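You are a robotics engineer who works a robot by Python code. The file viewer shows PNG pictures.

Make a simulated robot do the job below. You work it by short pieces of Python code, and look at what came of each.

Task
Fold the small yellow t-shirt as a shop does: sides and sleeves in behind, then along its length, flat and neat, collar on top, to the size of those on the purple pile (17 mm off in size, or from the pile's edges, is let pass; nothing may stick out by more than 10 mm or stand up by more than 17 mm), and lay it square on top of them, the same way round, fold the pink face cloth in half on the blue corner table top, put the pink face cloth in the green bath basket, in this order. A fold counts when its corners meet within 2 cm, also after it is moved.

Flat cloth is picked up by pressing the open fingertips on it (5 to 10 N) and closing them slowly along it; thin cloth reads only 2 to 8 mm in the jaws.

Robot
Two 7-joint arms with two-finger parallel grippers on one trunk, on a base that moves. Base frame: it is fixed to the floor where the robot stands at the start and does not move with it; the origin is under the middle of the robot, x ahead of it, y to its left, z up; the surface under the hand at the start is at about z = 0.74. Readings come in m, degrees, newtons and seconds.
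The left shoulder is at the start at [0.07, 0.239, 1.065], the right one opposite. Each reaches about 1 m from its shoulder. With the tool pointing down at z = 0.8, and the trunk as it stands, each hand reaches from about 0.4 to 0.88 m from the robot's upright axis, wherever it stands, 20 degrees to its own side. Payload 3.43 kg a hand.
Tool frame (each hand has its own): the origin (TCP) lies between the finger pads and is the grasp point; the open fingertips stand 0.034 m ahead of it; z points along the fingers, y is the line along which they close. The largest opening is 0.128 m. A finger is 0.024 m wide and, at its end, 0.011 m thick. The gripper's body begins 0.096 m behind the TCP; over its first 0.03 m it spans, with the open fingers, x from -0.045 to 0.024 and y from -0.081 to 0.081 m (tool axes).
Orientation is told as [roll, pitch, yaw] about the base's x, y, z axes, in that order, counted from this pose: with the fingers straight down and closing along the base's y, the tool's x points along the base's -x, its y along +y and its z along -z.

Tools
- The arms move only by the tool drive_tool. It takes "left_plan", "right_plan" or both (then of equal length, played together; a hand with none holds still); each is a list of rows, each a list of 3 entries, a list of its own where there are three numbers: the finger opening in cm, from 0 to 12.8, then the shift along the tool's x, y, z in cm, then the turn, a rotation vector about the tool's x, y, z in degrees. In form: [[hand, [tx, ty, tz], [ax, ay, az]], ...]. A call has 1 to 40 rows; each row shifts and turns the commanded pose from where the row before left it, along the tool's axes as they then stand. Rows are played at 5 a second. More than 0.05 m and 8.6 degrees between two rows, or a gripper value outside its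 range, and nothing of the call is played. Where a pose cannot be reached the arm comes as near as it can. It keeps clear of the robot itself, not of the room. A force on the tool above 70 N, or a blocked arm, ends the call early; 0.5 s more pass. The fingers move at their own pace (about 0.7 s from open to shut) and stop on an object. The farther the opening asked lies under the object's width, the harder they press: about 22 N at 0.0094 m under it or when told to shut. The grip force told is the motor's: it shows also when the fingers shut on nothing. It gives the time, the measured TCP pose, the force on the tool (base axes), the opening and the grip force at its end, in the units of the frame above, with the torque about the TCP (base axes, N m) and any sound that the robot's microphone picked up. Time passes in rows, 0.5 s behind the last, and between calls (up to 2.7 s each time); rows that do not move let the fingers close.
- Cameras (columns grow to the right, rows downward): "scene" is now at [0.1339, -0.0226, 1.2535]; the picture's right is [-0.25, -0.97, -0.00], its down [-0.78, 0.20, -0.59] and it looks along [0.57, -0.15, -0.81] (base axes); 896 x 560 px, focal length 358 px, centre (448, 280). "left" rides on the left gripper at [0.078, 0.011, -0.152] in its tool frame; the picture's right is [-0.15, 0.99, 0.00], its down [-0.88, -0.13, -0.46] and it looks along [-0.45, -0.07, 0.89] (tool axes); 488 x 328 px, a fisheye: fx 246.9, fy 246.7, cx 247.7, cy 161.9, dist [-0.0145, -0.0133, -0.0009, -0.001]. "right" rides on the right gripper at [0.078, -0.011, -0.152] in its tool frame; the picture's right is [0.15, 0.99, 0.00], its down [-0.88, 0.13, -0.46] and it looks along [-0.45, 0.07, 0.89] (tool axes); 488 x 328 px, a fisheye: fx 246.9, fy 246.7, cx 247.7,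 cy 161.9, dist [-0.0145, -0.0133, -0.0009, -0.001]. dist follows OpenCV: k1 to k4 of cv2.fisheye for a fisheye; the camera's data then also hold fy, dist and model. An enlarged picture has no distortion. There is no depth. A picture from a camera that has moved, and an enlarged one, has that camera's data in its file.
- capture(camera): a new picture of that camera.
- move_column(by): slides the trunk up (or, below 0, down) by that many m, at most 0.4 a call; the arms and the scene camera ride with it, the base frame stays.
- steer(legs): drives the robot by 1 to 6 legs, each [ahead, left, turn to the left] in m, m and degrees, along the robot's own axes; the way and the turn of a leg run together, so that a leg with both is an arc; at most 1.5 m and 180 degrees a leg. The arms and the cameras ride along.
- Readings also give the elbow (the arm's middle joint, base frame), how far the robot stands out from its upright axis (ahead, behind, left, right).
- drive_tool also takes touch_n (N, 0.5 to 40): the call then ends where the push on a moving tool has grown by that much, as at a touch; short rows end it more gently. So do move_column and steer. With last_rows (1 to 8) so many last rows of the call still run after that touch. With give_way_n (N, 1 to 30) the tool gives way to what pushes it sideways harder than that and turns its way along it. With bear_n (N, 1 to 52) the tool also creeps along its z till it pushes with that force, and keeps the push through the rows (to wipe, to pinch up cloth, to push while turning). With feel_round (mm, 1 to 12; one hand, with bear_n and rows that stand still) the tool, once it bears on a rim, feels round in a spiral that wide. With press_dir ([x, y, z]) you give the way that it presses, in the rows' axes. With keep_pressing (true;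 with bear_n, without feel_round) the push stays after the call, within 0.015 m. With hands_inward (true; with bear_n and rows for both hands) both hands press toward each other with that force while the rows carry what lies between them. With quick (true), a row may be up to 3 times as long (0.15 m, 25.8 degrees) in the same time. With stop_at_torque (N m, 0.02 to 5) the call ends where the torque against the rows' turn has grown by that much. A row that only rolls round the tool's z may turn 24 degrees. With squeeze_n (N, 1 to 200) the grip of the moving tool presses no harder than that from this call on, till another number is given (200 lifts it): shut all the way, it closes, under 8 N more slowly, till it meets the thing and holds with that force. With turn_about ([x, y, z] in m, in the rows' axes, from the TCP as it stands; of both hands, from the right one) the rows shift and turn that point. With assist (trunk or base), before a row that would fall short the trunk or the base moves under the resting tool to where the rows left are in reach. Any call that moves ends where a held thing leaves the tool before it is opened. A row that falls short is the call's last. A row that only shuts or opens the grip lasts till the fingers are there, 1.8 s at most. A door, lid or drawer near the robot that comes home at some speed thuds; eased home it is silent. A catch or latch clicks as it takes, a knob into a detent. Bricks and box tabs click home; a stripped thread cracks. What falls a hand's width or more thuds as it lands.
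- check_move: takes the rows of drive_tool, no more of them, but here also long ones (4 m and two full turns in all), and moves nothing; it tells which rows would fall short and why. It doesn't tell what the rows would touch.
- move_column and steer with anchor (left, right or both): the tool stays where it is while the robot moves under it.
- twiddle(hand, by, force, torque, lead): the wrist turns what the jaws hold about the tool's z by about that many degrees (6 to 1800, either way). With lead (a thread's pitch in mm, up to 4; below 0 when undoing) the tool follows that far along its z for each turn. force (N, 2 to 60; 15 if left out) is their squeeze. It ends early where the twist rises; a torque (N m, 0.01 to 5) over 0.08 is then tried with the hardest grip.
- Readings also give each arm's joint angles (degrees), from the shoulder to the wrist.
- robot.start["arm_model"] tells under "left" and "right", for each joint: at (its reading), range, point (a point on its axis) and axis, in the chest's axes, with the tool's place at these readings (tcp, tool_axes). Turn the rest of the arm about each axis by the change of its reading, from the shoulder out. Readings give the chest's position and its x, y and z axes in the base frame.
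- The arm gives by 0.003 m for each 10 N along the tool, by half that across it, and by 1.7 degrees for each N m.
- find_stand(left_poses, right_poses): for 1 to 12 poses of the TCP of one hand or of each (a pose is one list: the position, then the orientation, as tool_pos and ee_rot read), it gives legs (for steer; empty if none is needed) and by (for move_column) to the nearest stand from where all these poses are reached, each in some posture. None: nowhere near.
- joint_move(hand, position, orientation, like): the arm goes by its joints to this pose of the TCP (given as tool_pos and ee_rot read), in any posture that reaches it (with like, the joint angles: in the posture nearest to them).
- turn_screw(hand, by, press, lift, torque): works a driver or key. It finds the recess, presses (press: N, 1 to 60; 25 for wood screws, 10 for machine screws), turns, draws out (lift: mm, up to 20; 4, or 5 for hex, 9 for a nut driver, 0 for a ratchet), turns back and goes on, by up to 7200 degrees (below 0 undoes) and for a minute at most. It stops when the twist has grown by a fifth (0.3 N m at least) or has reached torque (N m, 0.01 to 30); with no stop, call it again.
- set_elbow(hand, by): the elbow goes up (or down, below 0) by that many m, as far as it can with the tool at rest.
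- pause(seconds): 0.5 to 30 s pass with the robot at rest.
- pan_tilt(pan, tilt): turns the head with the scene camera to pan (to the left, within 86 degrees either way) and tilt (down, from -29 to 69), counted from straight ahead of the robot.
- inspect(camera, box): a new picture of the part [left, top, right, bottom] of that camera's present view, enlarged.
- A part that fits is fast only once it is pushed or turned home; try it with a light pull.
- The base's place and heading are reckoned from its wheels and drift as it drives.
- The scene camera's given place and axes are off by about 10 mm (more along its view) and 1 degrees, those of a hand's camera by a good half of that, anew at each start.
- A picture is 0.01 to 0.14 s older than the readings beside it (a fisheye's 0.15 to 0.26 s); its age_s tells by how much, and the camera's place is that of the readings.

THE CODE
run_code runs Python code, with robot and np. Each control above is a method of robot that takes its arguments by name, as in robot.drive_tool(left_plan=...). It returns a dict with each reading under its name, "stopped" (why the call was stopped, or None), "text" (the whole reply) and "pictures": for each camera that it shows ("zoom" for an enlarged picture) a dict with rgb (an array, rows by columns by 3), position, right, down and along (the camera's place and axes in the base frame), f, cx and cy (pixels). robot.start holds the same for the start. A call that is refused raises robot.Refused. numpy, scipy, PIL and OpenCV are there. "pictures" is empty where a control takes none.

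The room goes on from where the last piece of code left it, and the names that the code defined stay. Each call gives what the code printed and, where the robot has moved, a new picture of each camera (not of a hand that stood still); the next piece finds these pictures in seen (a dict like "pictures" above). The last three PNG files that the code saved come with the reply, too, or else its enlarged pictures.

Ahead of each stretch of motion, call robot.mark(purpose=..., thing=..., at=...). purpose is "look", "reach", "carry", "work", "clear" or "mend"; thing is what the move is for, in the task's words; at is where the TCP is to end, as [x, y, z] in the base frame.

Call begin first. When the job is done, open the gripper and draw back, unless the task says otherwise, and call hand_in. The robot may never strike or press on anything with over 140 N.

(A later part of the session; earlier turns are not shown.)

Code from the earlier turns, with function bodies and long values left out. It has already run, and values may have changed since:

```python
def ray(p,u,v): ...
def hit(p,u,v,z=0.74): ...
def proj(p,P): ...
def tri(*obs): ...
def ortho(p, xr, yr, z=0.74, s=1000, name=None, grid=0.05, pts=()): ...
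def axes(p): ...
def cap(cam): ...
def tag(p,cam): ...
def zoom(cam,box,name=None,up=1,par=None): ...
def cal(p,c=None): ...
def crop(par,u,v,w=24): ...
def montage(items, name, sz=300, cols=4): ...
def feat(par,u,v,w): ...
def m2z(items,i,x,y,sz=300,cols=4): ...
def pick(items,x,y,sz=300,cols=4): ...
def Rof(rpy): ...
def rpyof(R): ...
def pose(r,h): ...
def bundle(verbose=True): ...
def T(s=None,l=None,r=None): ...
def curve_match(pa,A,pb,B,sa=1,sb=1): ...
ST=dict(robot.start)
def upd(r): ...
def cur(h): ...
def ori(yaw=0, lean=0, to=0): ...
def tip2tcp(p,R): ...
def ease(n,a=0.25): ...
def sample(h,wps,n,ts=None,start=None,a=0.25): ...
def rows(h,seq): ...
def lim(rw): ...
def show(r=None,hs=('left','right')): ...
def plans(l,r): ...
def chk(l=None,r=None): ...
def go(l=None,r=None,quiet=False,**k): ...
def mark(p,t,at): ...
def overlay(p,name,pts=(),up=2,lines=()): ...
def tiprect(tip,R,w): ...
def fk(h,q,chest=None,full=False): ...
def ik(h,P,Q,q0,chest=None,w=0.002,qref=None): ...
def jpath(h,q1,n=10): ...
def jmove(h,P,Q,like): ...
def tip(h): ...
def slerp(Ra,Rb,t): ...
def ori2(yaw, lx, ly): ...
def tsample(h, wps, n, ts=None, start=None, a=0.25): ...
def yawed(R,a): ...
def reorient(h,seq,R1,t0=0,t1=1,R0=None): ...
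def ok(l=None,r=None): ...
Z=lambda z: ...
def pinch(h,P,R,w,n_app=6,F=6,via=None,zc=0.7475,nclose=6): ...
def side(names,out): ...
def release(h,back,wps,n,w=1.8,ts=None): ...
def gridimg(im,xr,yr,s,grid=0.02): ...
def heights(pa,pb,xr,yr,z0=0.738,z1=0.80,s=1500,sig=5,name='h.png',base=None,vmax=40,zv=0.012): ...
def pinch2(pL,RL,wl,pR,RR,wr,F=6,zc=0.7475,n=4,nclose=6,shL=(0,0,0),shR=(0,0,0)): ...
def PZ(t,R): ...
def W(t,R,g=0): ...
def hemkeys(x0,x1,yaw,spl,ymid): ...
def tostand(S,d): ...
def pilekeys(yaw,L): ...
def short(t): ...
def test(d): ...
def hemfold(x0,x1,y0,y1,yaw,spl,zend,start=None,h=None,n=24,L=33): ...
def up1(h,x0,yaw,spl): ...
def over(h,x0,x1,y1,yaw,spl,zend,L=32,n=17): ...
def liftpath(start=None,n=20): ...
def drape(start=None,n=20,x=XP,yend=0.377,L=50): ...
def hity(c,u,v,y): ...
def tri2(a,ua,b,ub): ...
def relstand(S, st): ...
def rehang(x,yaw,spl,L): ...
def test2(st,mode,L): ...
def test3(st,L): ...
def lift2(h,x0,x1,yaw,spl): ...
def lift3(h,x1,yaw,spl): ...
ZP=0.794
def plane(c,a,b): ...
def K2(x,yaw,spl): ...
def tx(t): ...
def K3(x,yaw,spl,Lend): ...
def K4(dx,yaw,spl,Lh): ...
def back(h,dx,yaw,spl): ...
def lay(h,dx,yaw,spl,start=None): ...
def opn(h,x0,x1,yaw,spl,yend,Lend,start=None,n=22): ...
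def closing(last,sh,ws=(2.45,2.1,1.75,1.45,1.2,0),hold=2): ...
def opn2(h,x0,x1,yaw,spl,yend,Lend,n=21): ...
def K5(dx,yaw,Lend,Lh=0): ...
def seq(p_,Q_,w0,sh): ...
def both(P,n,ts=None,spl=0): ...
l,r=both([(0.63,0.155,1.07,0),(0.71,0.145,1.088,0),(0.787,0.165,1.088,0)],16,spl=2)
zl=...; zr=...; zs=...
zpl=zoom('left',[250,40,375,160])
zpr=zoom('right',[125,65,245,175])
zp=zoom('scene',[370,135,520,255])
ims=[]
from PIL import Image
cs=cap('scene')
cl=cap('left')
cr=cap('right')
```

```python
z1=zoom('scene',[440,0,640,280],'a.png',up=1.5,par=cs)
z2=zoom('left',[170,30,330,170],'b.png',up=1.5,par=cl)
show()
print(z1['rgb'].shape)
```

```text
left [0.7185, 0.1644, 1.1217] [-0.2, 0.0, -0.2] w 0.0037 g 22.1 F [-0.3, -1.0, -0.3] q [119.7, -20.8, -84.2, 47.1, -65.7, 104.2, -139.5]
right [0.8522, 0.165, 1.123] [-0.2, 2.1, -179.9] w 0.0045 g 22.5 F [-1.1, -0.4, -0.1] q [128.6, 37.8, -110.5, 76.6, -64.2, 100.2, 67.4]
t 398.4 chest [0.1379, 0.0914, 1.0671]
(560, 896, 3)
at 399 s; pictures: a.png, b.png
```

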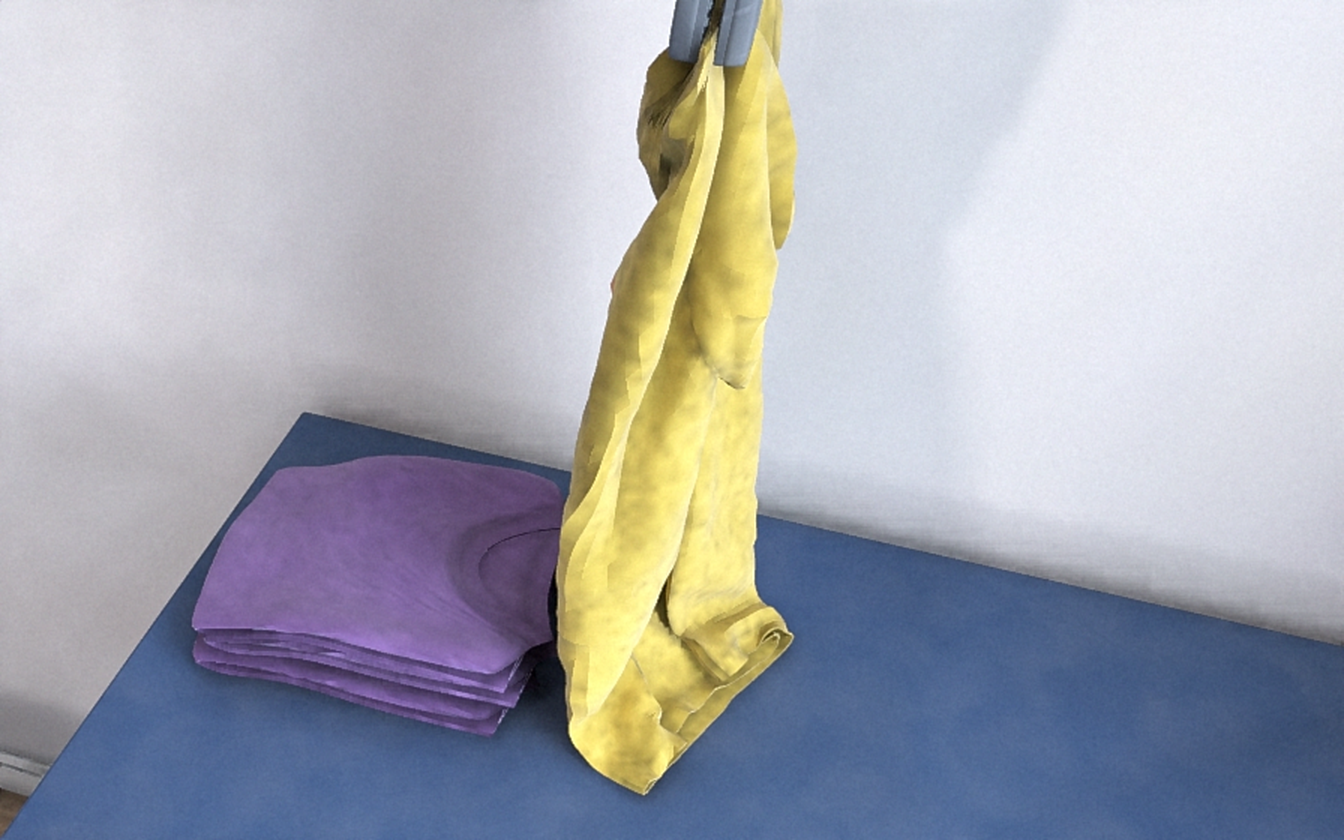

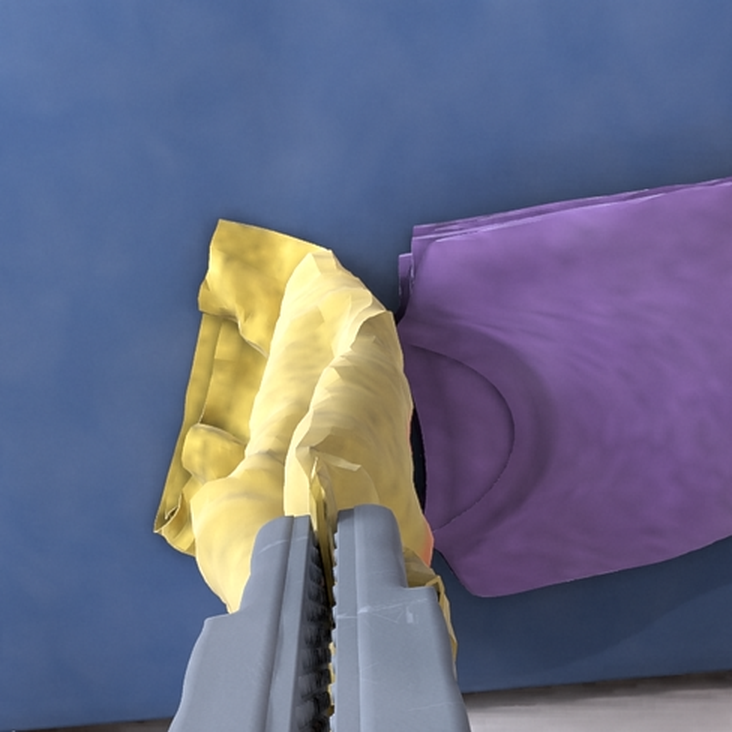

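```python
l,r=both([(0.786,0.195,1.122,0),(0.784,0.27,1.112,0)],9,spl=2)
if ok(l,r):
    mark('carry','small yellow t-shirt',l[-1][0])
    o=go(l,r)
    cs=cap('scene');cl=cap('left');cr=cap('right')
    z1=zoom('scene',[380,0,620,280],'a.png',up=1.5,par=cs)
    z2=zoom('left',[130,30,330,190],'b.png',up=1.3,par=cl)
    z3=zoom('right',[160,50,360,210],'c.png',up=1.3,par=cr)
```

```text
{'left_plan': (np.float64(1.75), np.float64(0.1)), 'right_plan': (np.float64(1.73), np.float64(0.09))} every row is in reach
left [0.7163, 0.2704, 1.1465] [0.3, 0.2, 0.3] w 0.0037 g 21.9 F [-0.1, -1.0, 0.2] q [119.3, -11.1, -84.5, 50.3, -67.2, 107.6, -145.2]
right [0.8494, 0.2696, 1.1459] [-0.3, 2.1, -179.9] w 0.0045 g 22.0 F [-0.2, 0.0, -0.3] q [125.1, 23.4, -108.1, 60.1, -62.9, 102.1, 66.2]
t 401.1 chest [0.1378, 0.0922, 1.0671]
at 401 s; pictures: scene, right, left, a.png, b.png, c.png
```

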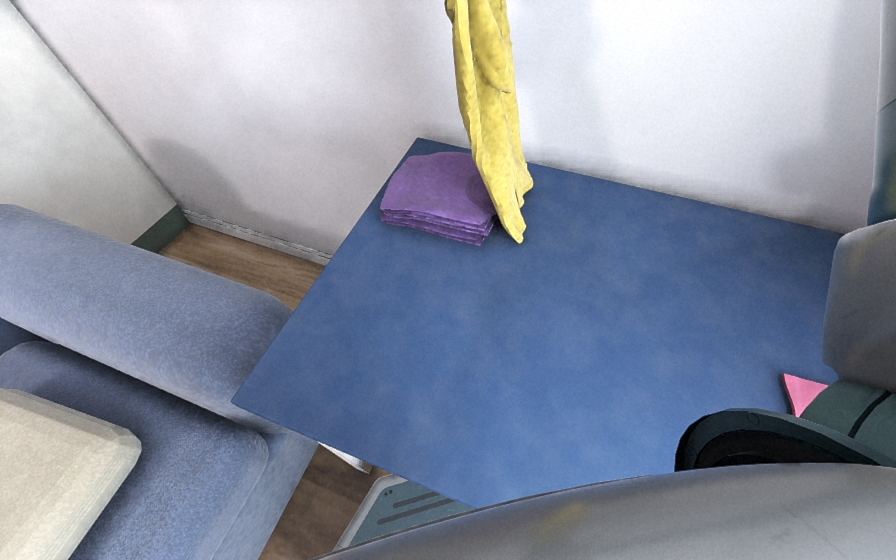

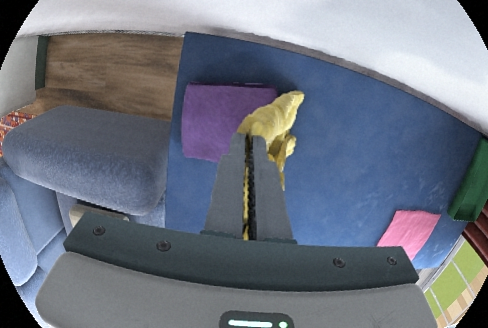

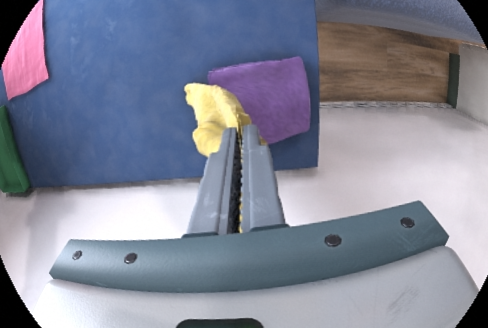

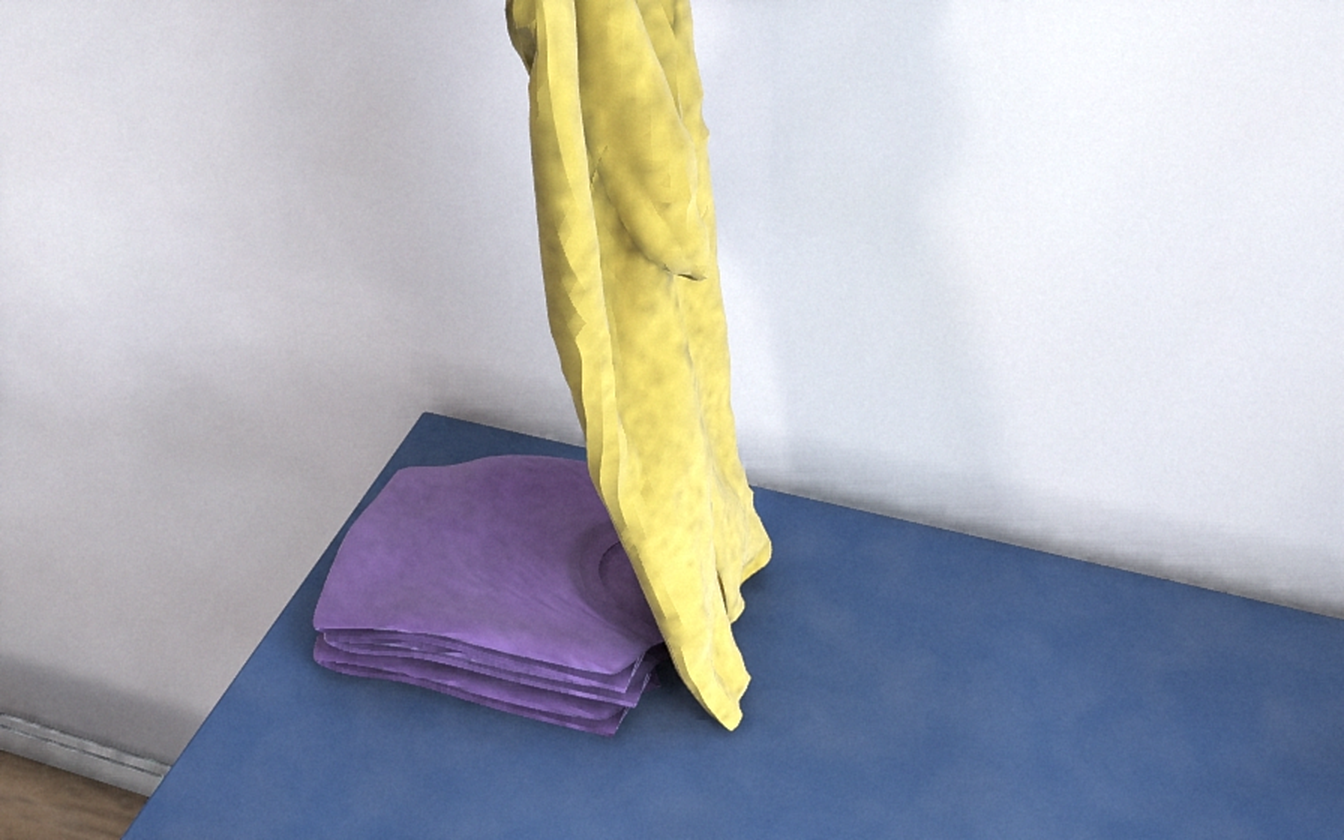

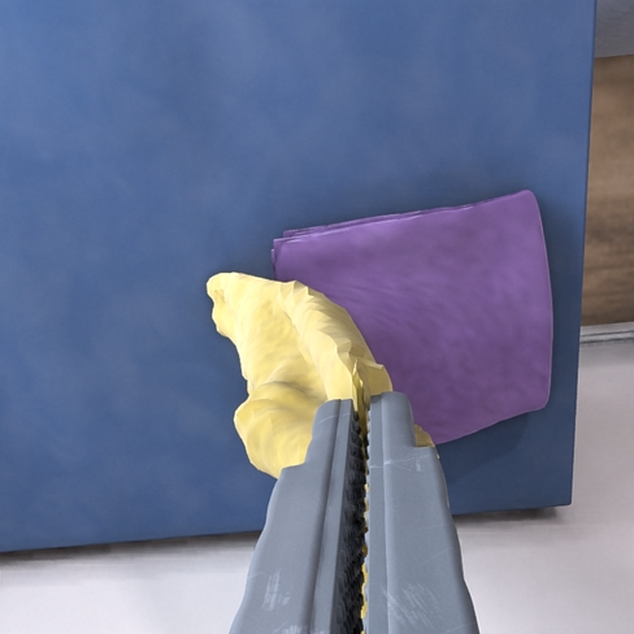

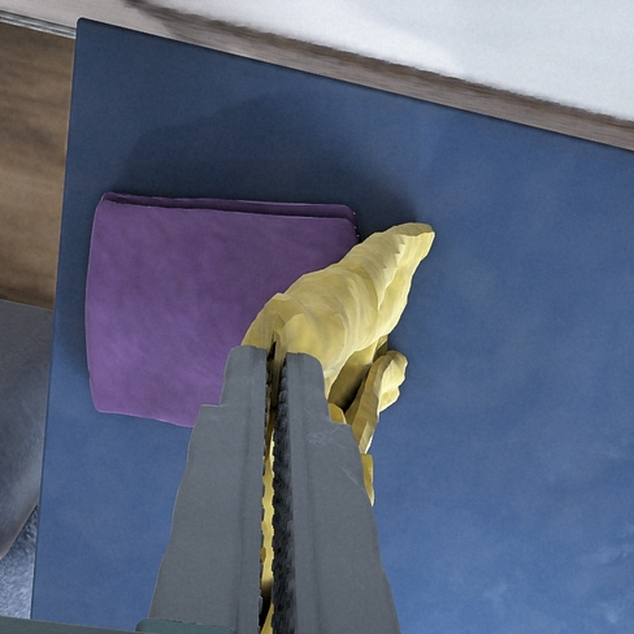

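```python
print(tri((z1,733/1.5,728/1.5),(z2,210/1.3,283/1.3)))
print(tri((z1,770/1.5,552/1.5),(z3,432/1.3,232/1.3)))
print(tri((z1,740/1.5,615/1.5),(z3,405/1.3,365/1.3)))
for z in (0.745,0.76,0.775): print(z,hit(z1,733/1.5,728/1.5,z),hit(z1,770/1.5,552/1.5,z),hit(z3,432/1.3,232/1.3,z))
print(tip('left'),tip('right'))
```

```text
(array([0.7025, 0.1433, 0.7842]), [0.0021, 0.0021])
(array([0.8594, 0.1507, 0.7887]), [0.0009, 0.0009])
(array([0.7632, 0.1559, 0.8155]), [0.0016, 0.0016])
0.745 [0.7379 0.1455 0.745 ] [0.9159 0.1505 0.745 ] [0.8539 0.1406 0.745 ]
0.76 [0.7239 0.1454 0.76  ] [0.8966 0.1503 0.76  ] [0.8558 0.1444 0.76  ]
0.775 [0.7099 0.1453 0.775 ] [0.8773 0.1501 0.775 ] [0.8576 0.1481 0.775 ]
[0.7162 0.2706 1.1125] [0.8506 0.2698 1.1119]
at 401 s; pictures: none, as the robot has not moved
```

```python
def hitx(c,u,v,x):
    o_,d=ray(c,u,v) if isinstance(ray(c,u,v),tuple) else (np.array(c['position']),ray(c,u,v))
    return o_+d*(x-o_[0])/d[0]
for X in (0.69,0.705):
    P=[tip('left')*[0,1,1]+[X,0,0]]+[hitx(z1,u/1.5,v/1.5,X) for u,v in [(555,10),(560,130),(580,260),(600,400),(625,510),(665,610),(700,685),(733,728)]]
    P=np.array(P);print(P.round(3));print('len',np.linalg.norm(np.diff(P,axis=0),axis=1).sum())
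z4=zoom('scene',[470,140,550,250],'a.png',up=1.5,par=cs)
z5=zoom('left',[175,60,255,140],'b.png',up=1.5,par=cl)
```

```text
[[0.69  0.271 1.113]
 [0.69  0.261 1.125]
 [0.69  0.258 1.089]
 [0.69  0.248 1.043]
 [0.69  0.236 0.984]
 [0.69  0.22  0.929]
 [0.69  0.194 0.872]
 [0.69  0.168 0.824]
 [0.69  0.145 0.796]]
len 0.369484110213184
[[0.705 0.271 1.113]
 [0.705 0.265 1.12 ]
 [0.705 0.262 1.083]
 [0.705 0.252 1.036]
 [0.705 0.239 0.975]
 [0.705 0.223 0.918]
 [0.705 0.195 0.859]
 [0.705 0.169 0.809]
 [0.705 0.145 0.78 ]]
len 0.3757061790116125
at 401 s; pictures: a.png, b.png
```

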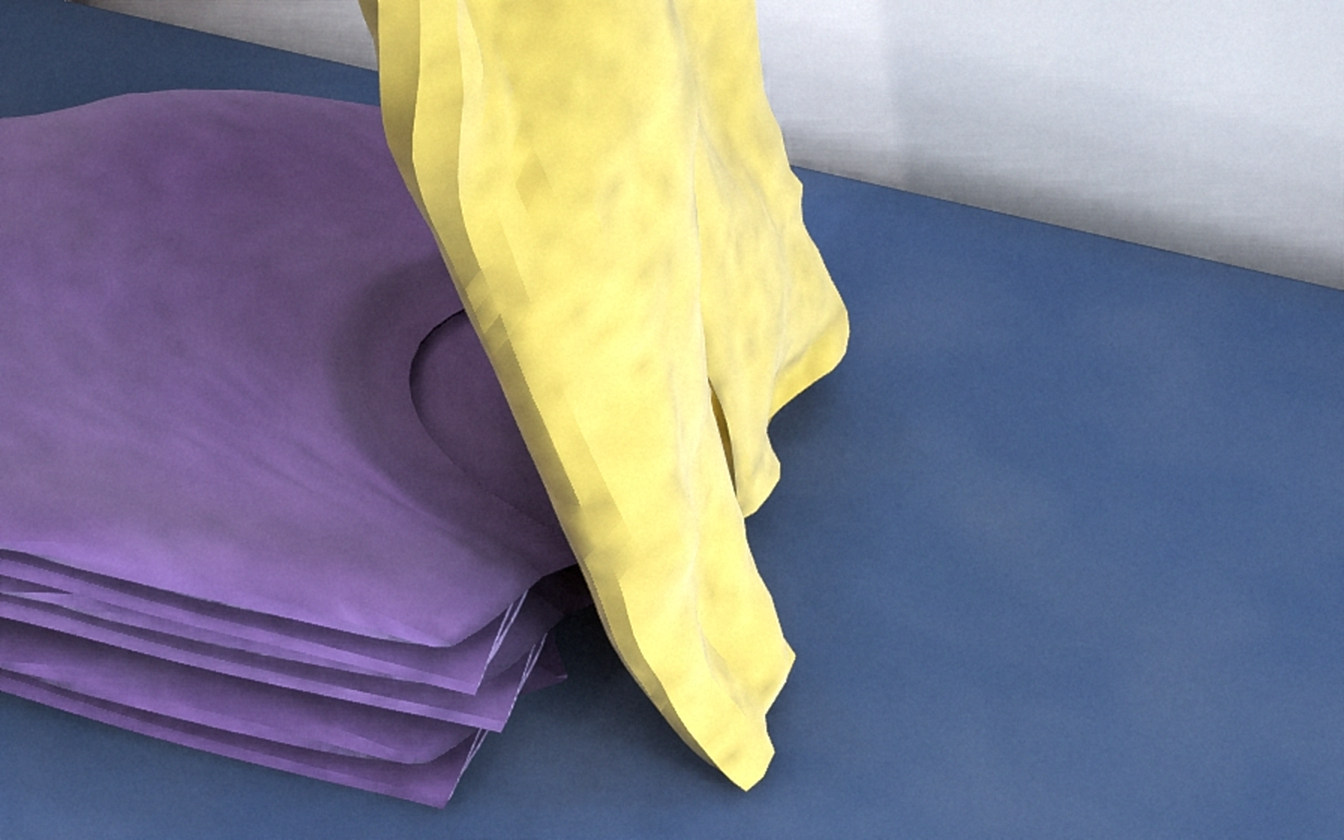

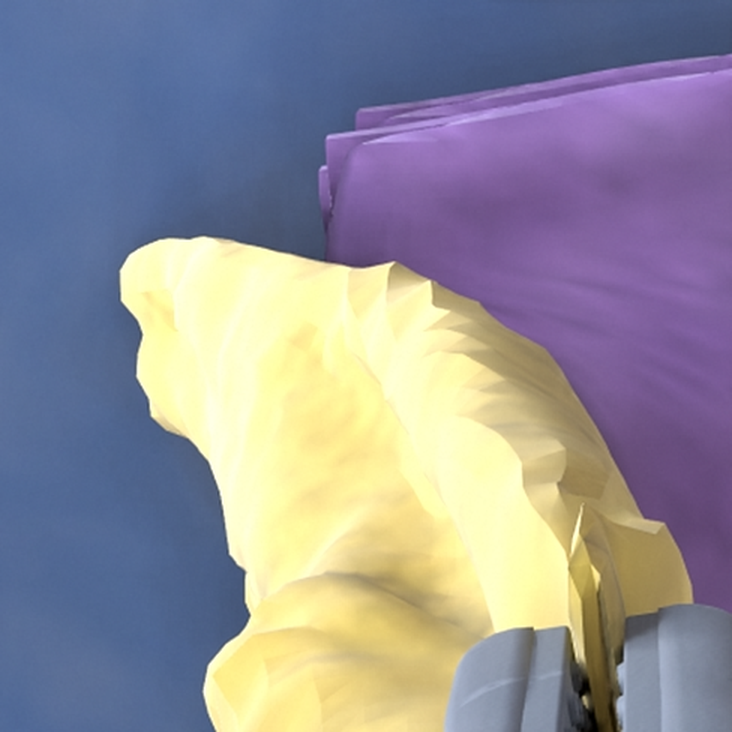

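```python
l,r=both([(0.776,0.315,1.098,0),(0.775,0.35,1.08,0)],7,spl=2)
if ok(l,r):
    mark('carry','small yellow t-shirt',l[-1][0])
    o=go(l,r)
    cs=cap('scene');cl=cap('left');cr=cap('right')
    z1=zoom('scene',[370,100,560,260],'a.png',up=1.5,par=cs)
    z2=zoom('left',[120,40,300,190],'b.png',up=1.3,par=cl)
    z3=zoom('right',[190,50,370,200],'c.png',up=1.3,par=cr)
```

```text
{'left_plan': (np.float64(1.52), np.float64(0.15)), 'right_plan': (np.float64(1.53), np.float64(0.11))} every row is in reach
left [0.7082, 0.3507, 1.1136] [-0.2, 0.0, -0.2] w 0.0037 g 21.9 F [-0.3, -1.4, 0.0] q [116.0, -1.2, -87.0, 59.8, -68.3, 104.4, -147.4]
right [0.841, 0.351, 1.1138] [0.3, 2.2, -179.9] w 0.0045 g 22.0 F [0.0, -0.2, -0.1] q [120.2, 13.5, -107.7, 50.3, -63.5, 100.5, 66.3]
t 403.0 chest [0.1377, 0.0934, 1.0671]
at 404 s; pictures: scene, right, left, a.png, b.png, c.png
```

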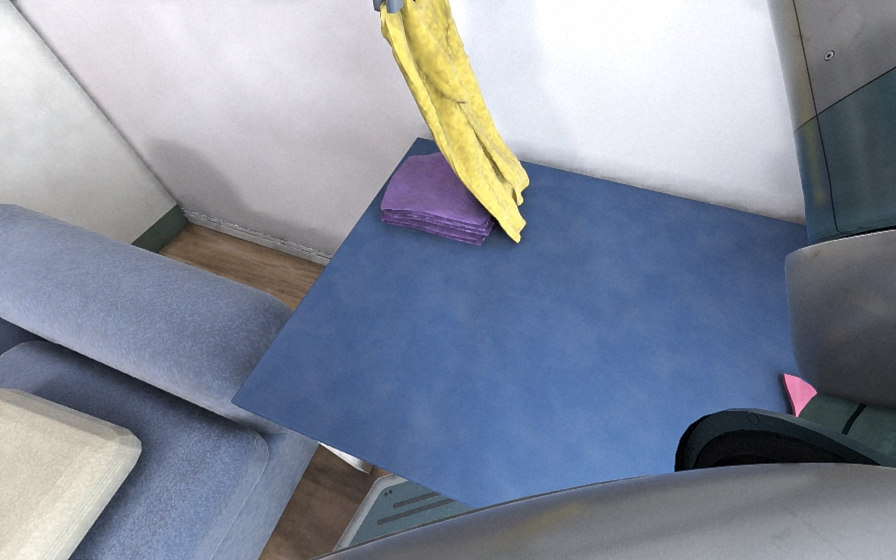

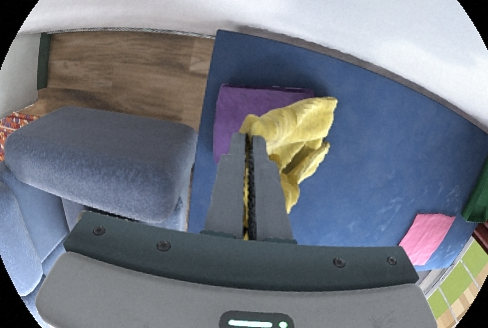

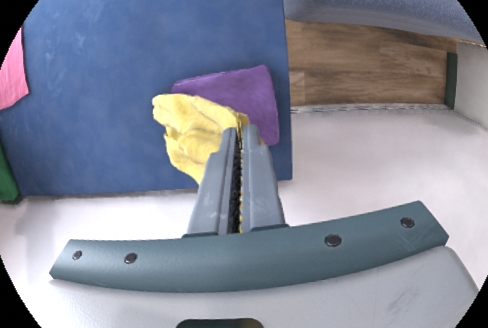

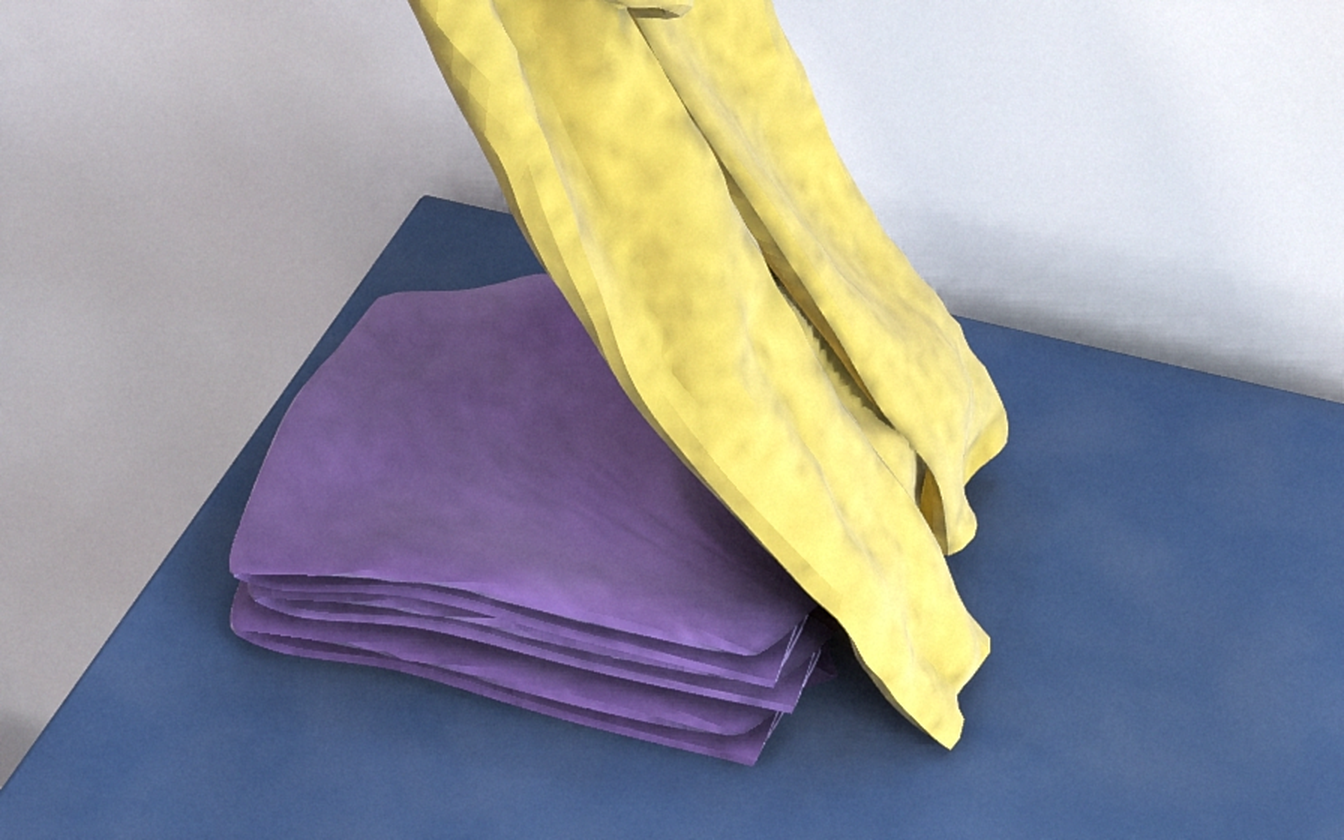

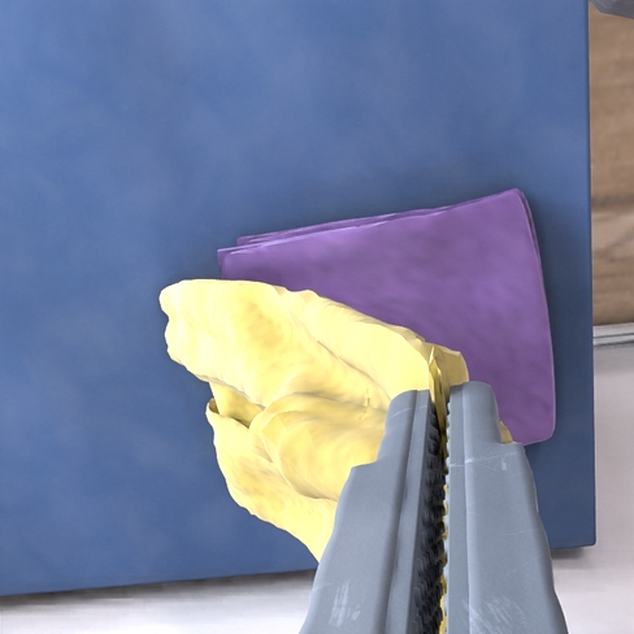

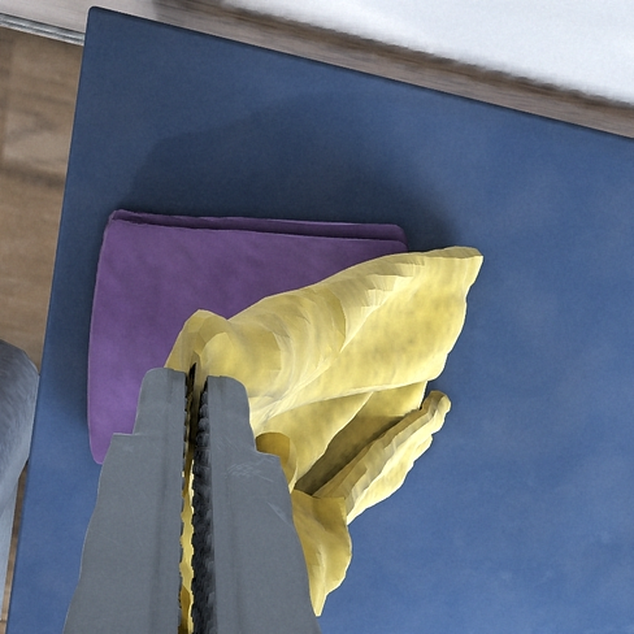

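```python
print(tri((z1,950/1.5,748/1.5),(z2,163/1.3,297/1.3)),tri((z1,1006/1.5,440/1.5),(z3,482/1.3,255/1.3)))
l,r=both([(0.775,0.385,1.105,0)],6,spl=2)
if ok(l,r):
    mark('carry','small yellow t-shirt',l[-1][0])
    o=go(l,r)
    cs=cap('scene');cl=cap('left');cr=cap('right')
    z1=zoom('scene',[370,100,560,260],'a.png',up=1.5,par=cs)
    z2=zoom('left',[120,40,300,190],'b.png',up=1.3,par=cl)
    z3=zoom('right',[190,50,370,200],'c.png',up=1.3,par=cr)
```

```text
(array([0.7033, 0.1501, 0.7811]), [0.0, 0.0]) (array([0.8587, 0.1607, 0.7868]), [0.0025, 0.0025])
{'left_plan': (np.float64(0.87), np.float64(0.06)), 'right_plan': (np.float64(0.86), np.float64(0.08))} every row is in reach
left [0.7076, 0.3851, 1.1389] [0.2, 0.0, 0.1] w 0.0037 g 21.9 F [-0.1, -0.6, -0.7] q [117.4, 0.0, -86.8, 55.5, -68.8, 107.4, -152.0]
right [0.8411, 0.3854, 1.1389] [0.1, 1.8, 179.7] w 0.0045 g 22.6 F [-0.2, 0.4, -0.6] q [119.1, 4.5, -107.4, 32.9, -63.6, 105.5, 59.6]
t 408.7 chest [0.1376, 0.0935, 1.0671]
at 409 s; pictures: scene, right, left, a.png, b.png, c.png
```

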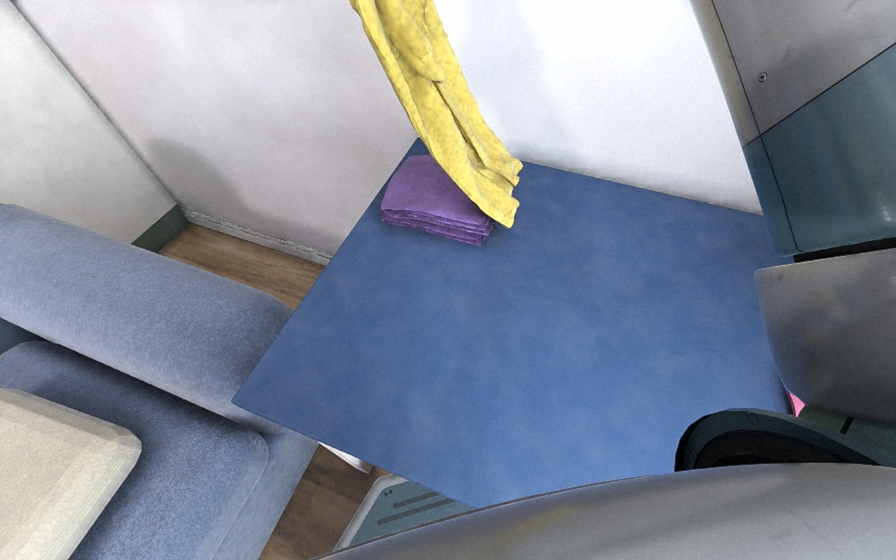

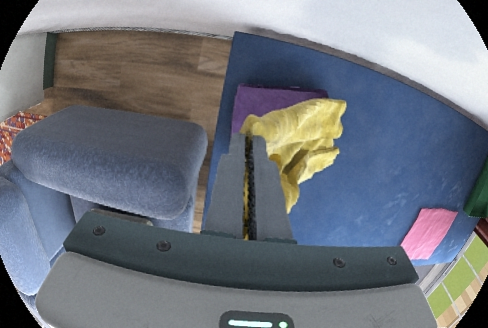

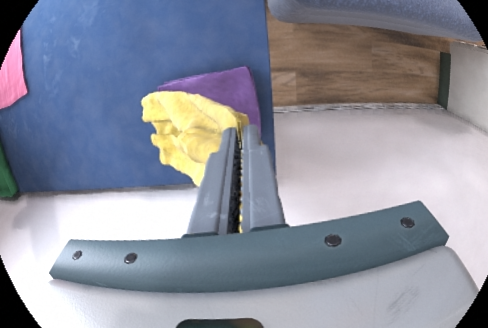

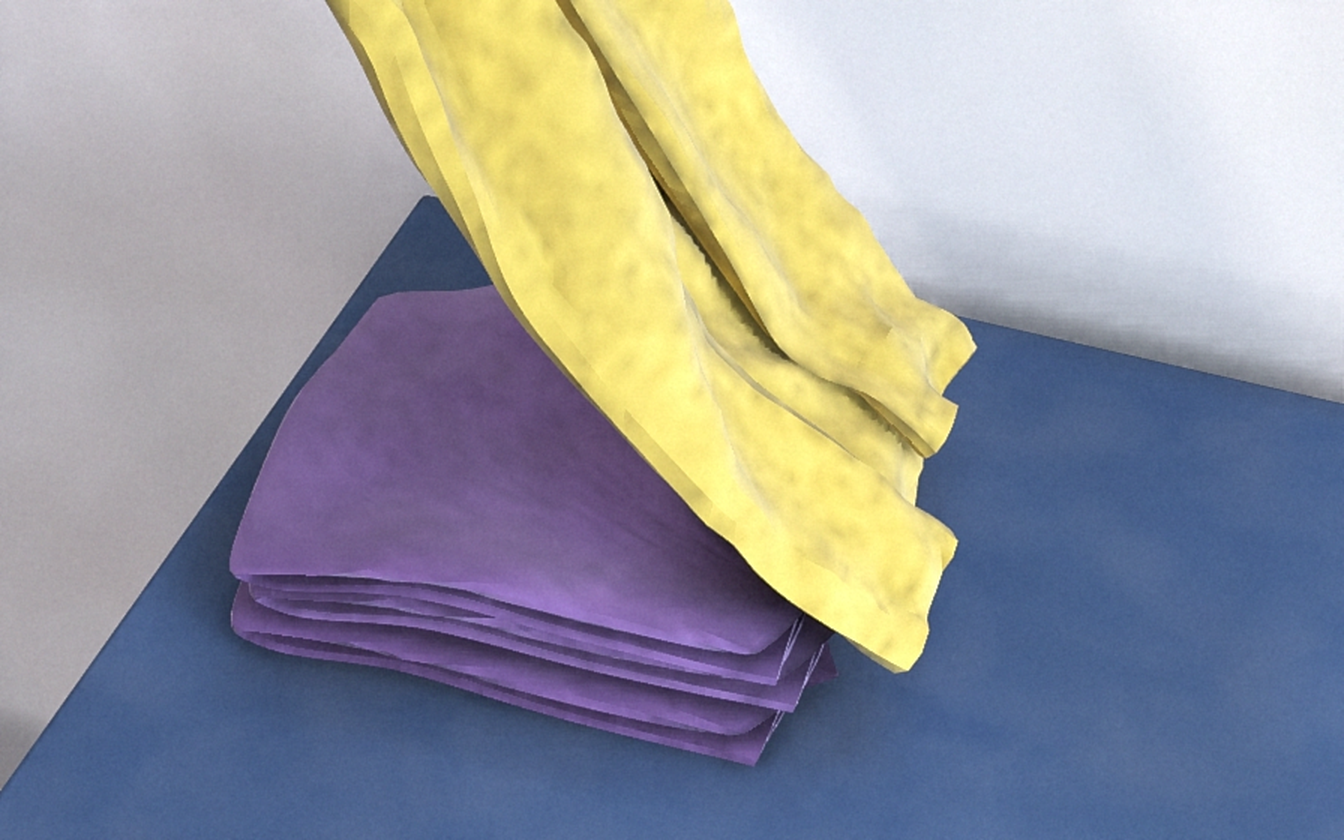

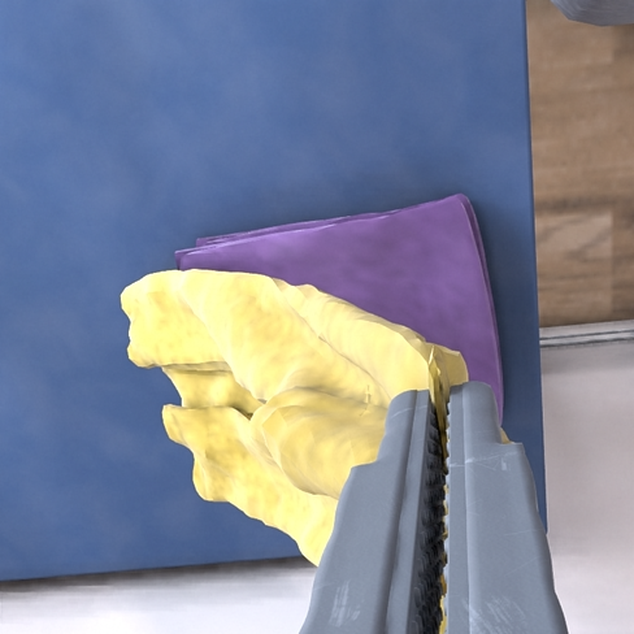

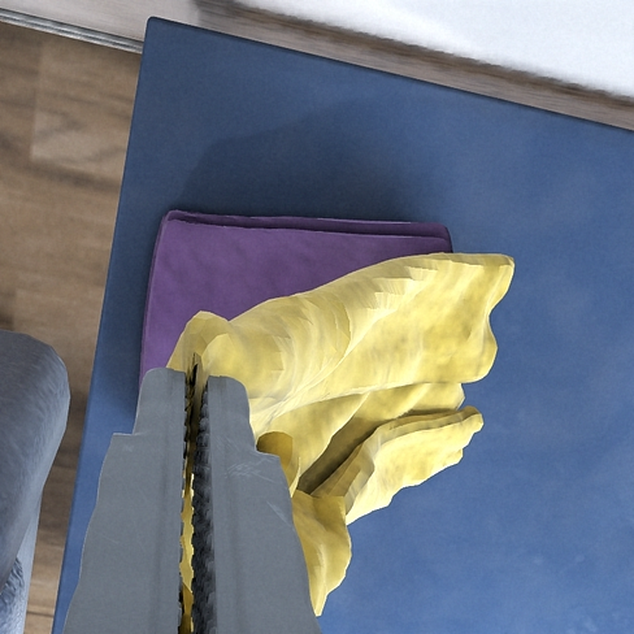

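```python
print('near',tri((z1,905/1.5,670/1.5),(z2,124/1.3,293/1.3)))
print('near flap',tri((z1,956/1.5,543/1.5),(z2,130/1.3,360/1.3)))
print('far',tri((z1,975/1.5,346/1.5),(z3,513/1.3,260/1.3)))
print('far flap',tri((z1,930/1.5,455/1.5),(z3,478/1.3,380/1.3)))
print('purple corner',tri((z1,793/1.5,711/1.5),(z2,176/1.3,252/1.3)))
H,cf=heights(z1,z2,(0.66,0.90),(0.12,0.30),0.77,0.90,name='a.png',base=ZP,vmax=80,zv=0.02)
```

```text
near (array([0.6962, 0.1692, 0.8201]), [0.0007, 0.0007])
near flap (array([0.7359, 0.1651, 0.8392]), [0.0015, 0.0015])
far (array([0.8572, 0.1807, 0.8253]), [0.004, 0.004])
far flap (array([0.7808, 0.1835, 0.835 ]), [0.0032, 0.0032])
purple corner (array([0.6792, 0.2028, 0.8064]), [0.0015, 0.0015])
at 409 s; pictures: a.png
```

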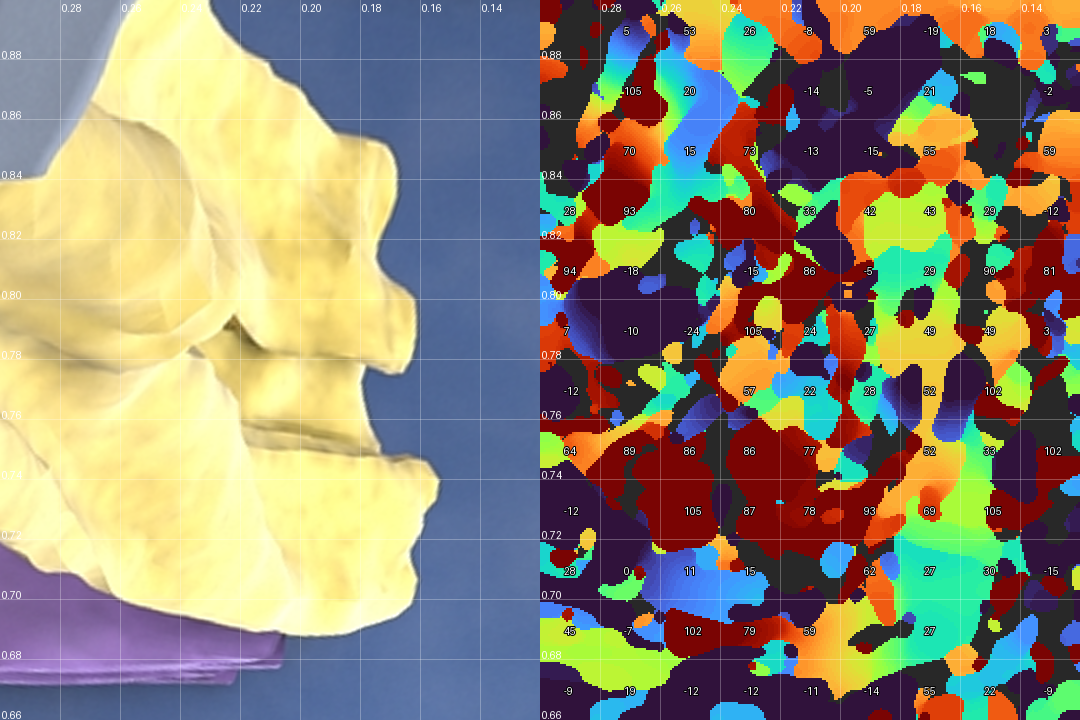

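```python
print('purple corner top',tri((z1,776/1.5,685/1.5),(z2,176/1.3,252/1.3)))
print('purple corner low',tri((z1,753/1.5,765/1.5),(z2,197/1.3,238/1.3)))
for P in ([(0.775,0.42,1.105,0)],[(0.775,0.42,1.105,6)],[(0.775,0.425,1.10,10)],[(0.775,0.425,1.10,10),(0.775,0.44,1.02,8),(0.775,0.43,0.96,8)],[(0.775,0.42,1.10,6),(0.775,0.43,1.02,3),(0.775,0.42,0.96,3)]):
    l,r=both(P,6*len(P),spl=2);print(P);ok(l,r)
```

```text
purple corner top (array([0.6776, 0.2084, 0.8189]), [0.0007, 0.0007])
purple corner low (array([0.6741, 0.2118, 0.7835]), [0.0001, 0.0001])
[(0.775, 0.42, 1.105, 0)]
{'left_plan': (np.float64(0.71), np.float64(0.05)), 'right_plan': (np.float64(0.7), np.float64(0.08))} right hand would fall short: row 5 (row 5: the arm is stretched; short by 0.008 m and 0.0 degrees; the last pose is in reach with the trunk moved by 0.05 m; with assist the robot looks for a place from which the rows are in reach)
[(0.775, 0.42, 1.105, 6)]
{'left_plan': (np.float64(0.64), np.float64(1.18)), 'right_plan': (np.float64(0.63), np.float64(1.24))} every row is in reach
[(0.775, 0.425, 1.1, 10)]
{'left_plan': (np.float64(0.7), np.float64(1.99)), 'right_plan': (np.float64(0.69), np.float64(2.06))} every row is in reach
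[(0.775, 0.425, 1.1, 10), (0.775, 0.44, 1.02, 8), (0.775, 0.43, 0.96, 8)]
{'left_plan': (np.float64(1.7), np.float64(2.32)), 'right_plan': (np.float64(1.71), np.float64(2.34))} every row is in reach
[(0.775, 0.42, 1.1, 6), (0.775, 0.43, 1.02, 3), (0.775, 0.42, 0.96, 3)]
{'left_plan': (np.float64(1.48), np.float64(1.83)), 'right_plan': (np.float64(1.48), np.float64(1.91))} every row is in reach
at 409 s; pictures: scene
```

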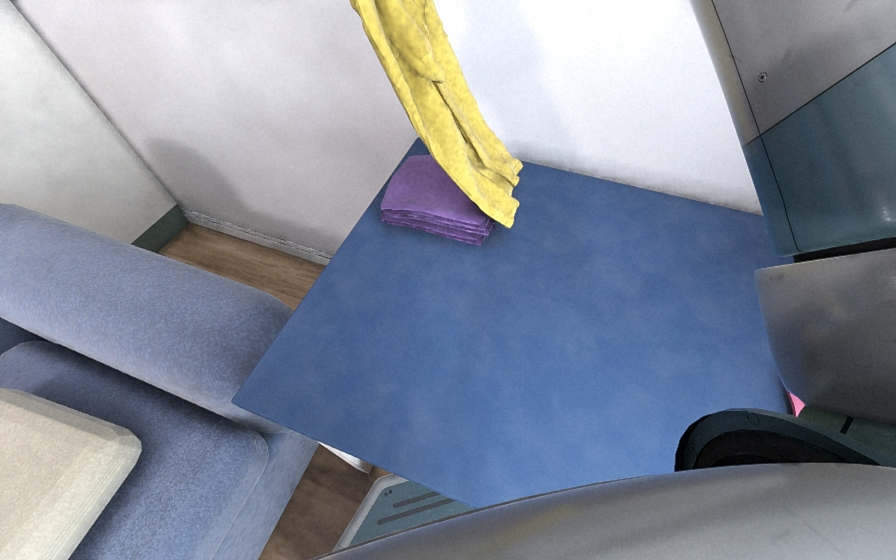

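```python
Z1,Z2,Z3=cal(z1),cal(z2),cal(z3)
print('purple corner top',tri((Z1,776/1.5,685/1.5),(Z2,176/1.3,252/1.3)))
print('purple corner 3rd',tri((Z1,793/1.5,711/1.5),(Z2,176/1.3,252/1.3)))
print('purple corner low',tri((Z1,753/1.5,765/1.5),(Z2,197/1.3,238/1.3)))
print('near',tri((Z1,905/1.5,670/1.5),(Z2,124/1.3,293/1.3)))
print('near flap',tri((Z1,956/1.5,543/1.5),(Z2,130/1.3,360/1.3)))
print('far',tri((Z1,975/1.5,346/1.5),(Z3,513/1.3,260/1.3)))
print('far flap',tri((Z1,930/1.5,455/1.5),(Z3,478/1.3,380/1.3)))
print('table corner',tri((Z1,425/1.5,196/1.5),(Z3,151/1.3,18/1.3)))
H,cf=heights(Z1,Z2,(0.66,0.90),(0.12,0.30),0.76,0.87,name='a.png',base=ZP,vmax=60,zv=0.005)
```

```text
purple corner top (array([0.6838, 0.2029, 0.7803]), [0.0004, 0.0004])
purple corner 3rd (array([0.6855, 0.197 , 0.7672]), [0.0005, 0.0005])
purple corner low (array([0.6803, 0.2064, 0.7425]), [0.0007, 0.0007])
near (array([0.7031, 0.1618, 0.7822]), [0.0024, 0.0024])
near flap (array([0.7452, 0.1572, 0.8013]), [0.0008, 0.0008])
far (array([0.8584, 0.1705, 0.7944]), [0.0, 0.0])
far flap (array([0.7776, 0.1739, 0.8077]), [0.0001, 0.0001])
table corner (array([0.9664, 0.4294, 0.7374]), [0.0007, 0.0007])
at 409 s; pictures: a.png
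```

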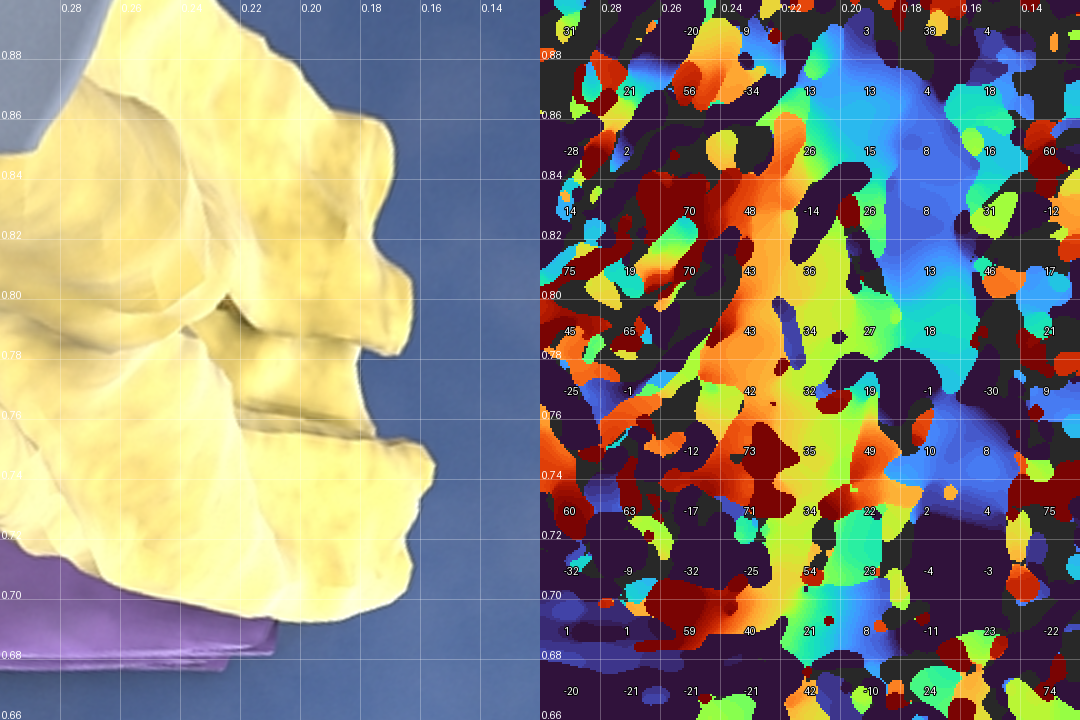

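```python
def look(boxs=[370,100,560,260],boxl=[100,40,290,190],boxr=[200,50,380,200],save=True):
    global cs,cl,cr,Z1,Z2,Z3
    cs=cap('scene');cl=cap('left');cr=cap('right')
    Z1=cal(zoom('scene',boxs,'a.png' if save else None,up=1.5,par=cs))
    Z2=cal(zoom('left',boxl,'b.png' if save else None,up=1.3,par=cl))
    Z3=cal(zoom('right',boxr,'c.png' if save else None,up=1.3,par=cr))
l,r=both([(0.772,0.435,1.102,10)],7,spl=2)
if ok(l,r):
    mark('carry','small yellow t-shirt',l[-1][0])
    o=go(l,r)
    look(boxl=[70,40,260,190],boxr=[230,50,420,200])
```

```text
{'left_plan': (np.float64(0.77), np.float64(1.71)), 'right_plan': (np.float64(0.77), np.float64(1.76))} every row is in reach
left [0.7048, 0.4286, 1.136] [9.7, 0.0, 0.2] w 0.0037 g 22.3 F [0.2, -1.2, 0.4] q [120.6, 1.0, -95.2, 57.4, -70.8, 106.5, -155.6]
right [0.8375, 0.4282, 1.1353] [-10.1, 2.0, 179.7] w 0.0043 g 21.5 F [0.8, 0.1, -0.6] q [118.2, 5.9, -103.8, 36.6, -62.0, 96.2, 63.2]
t 410.7 chest [0.1375, 0.0934, 1.0676]
at 411 s; pictures: scene, right, left, a.png, b.png, c.png
```

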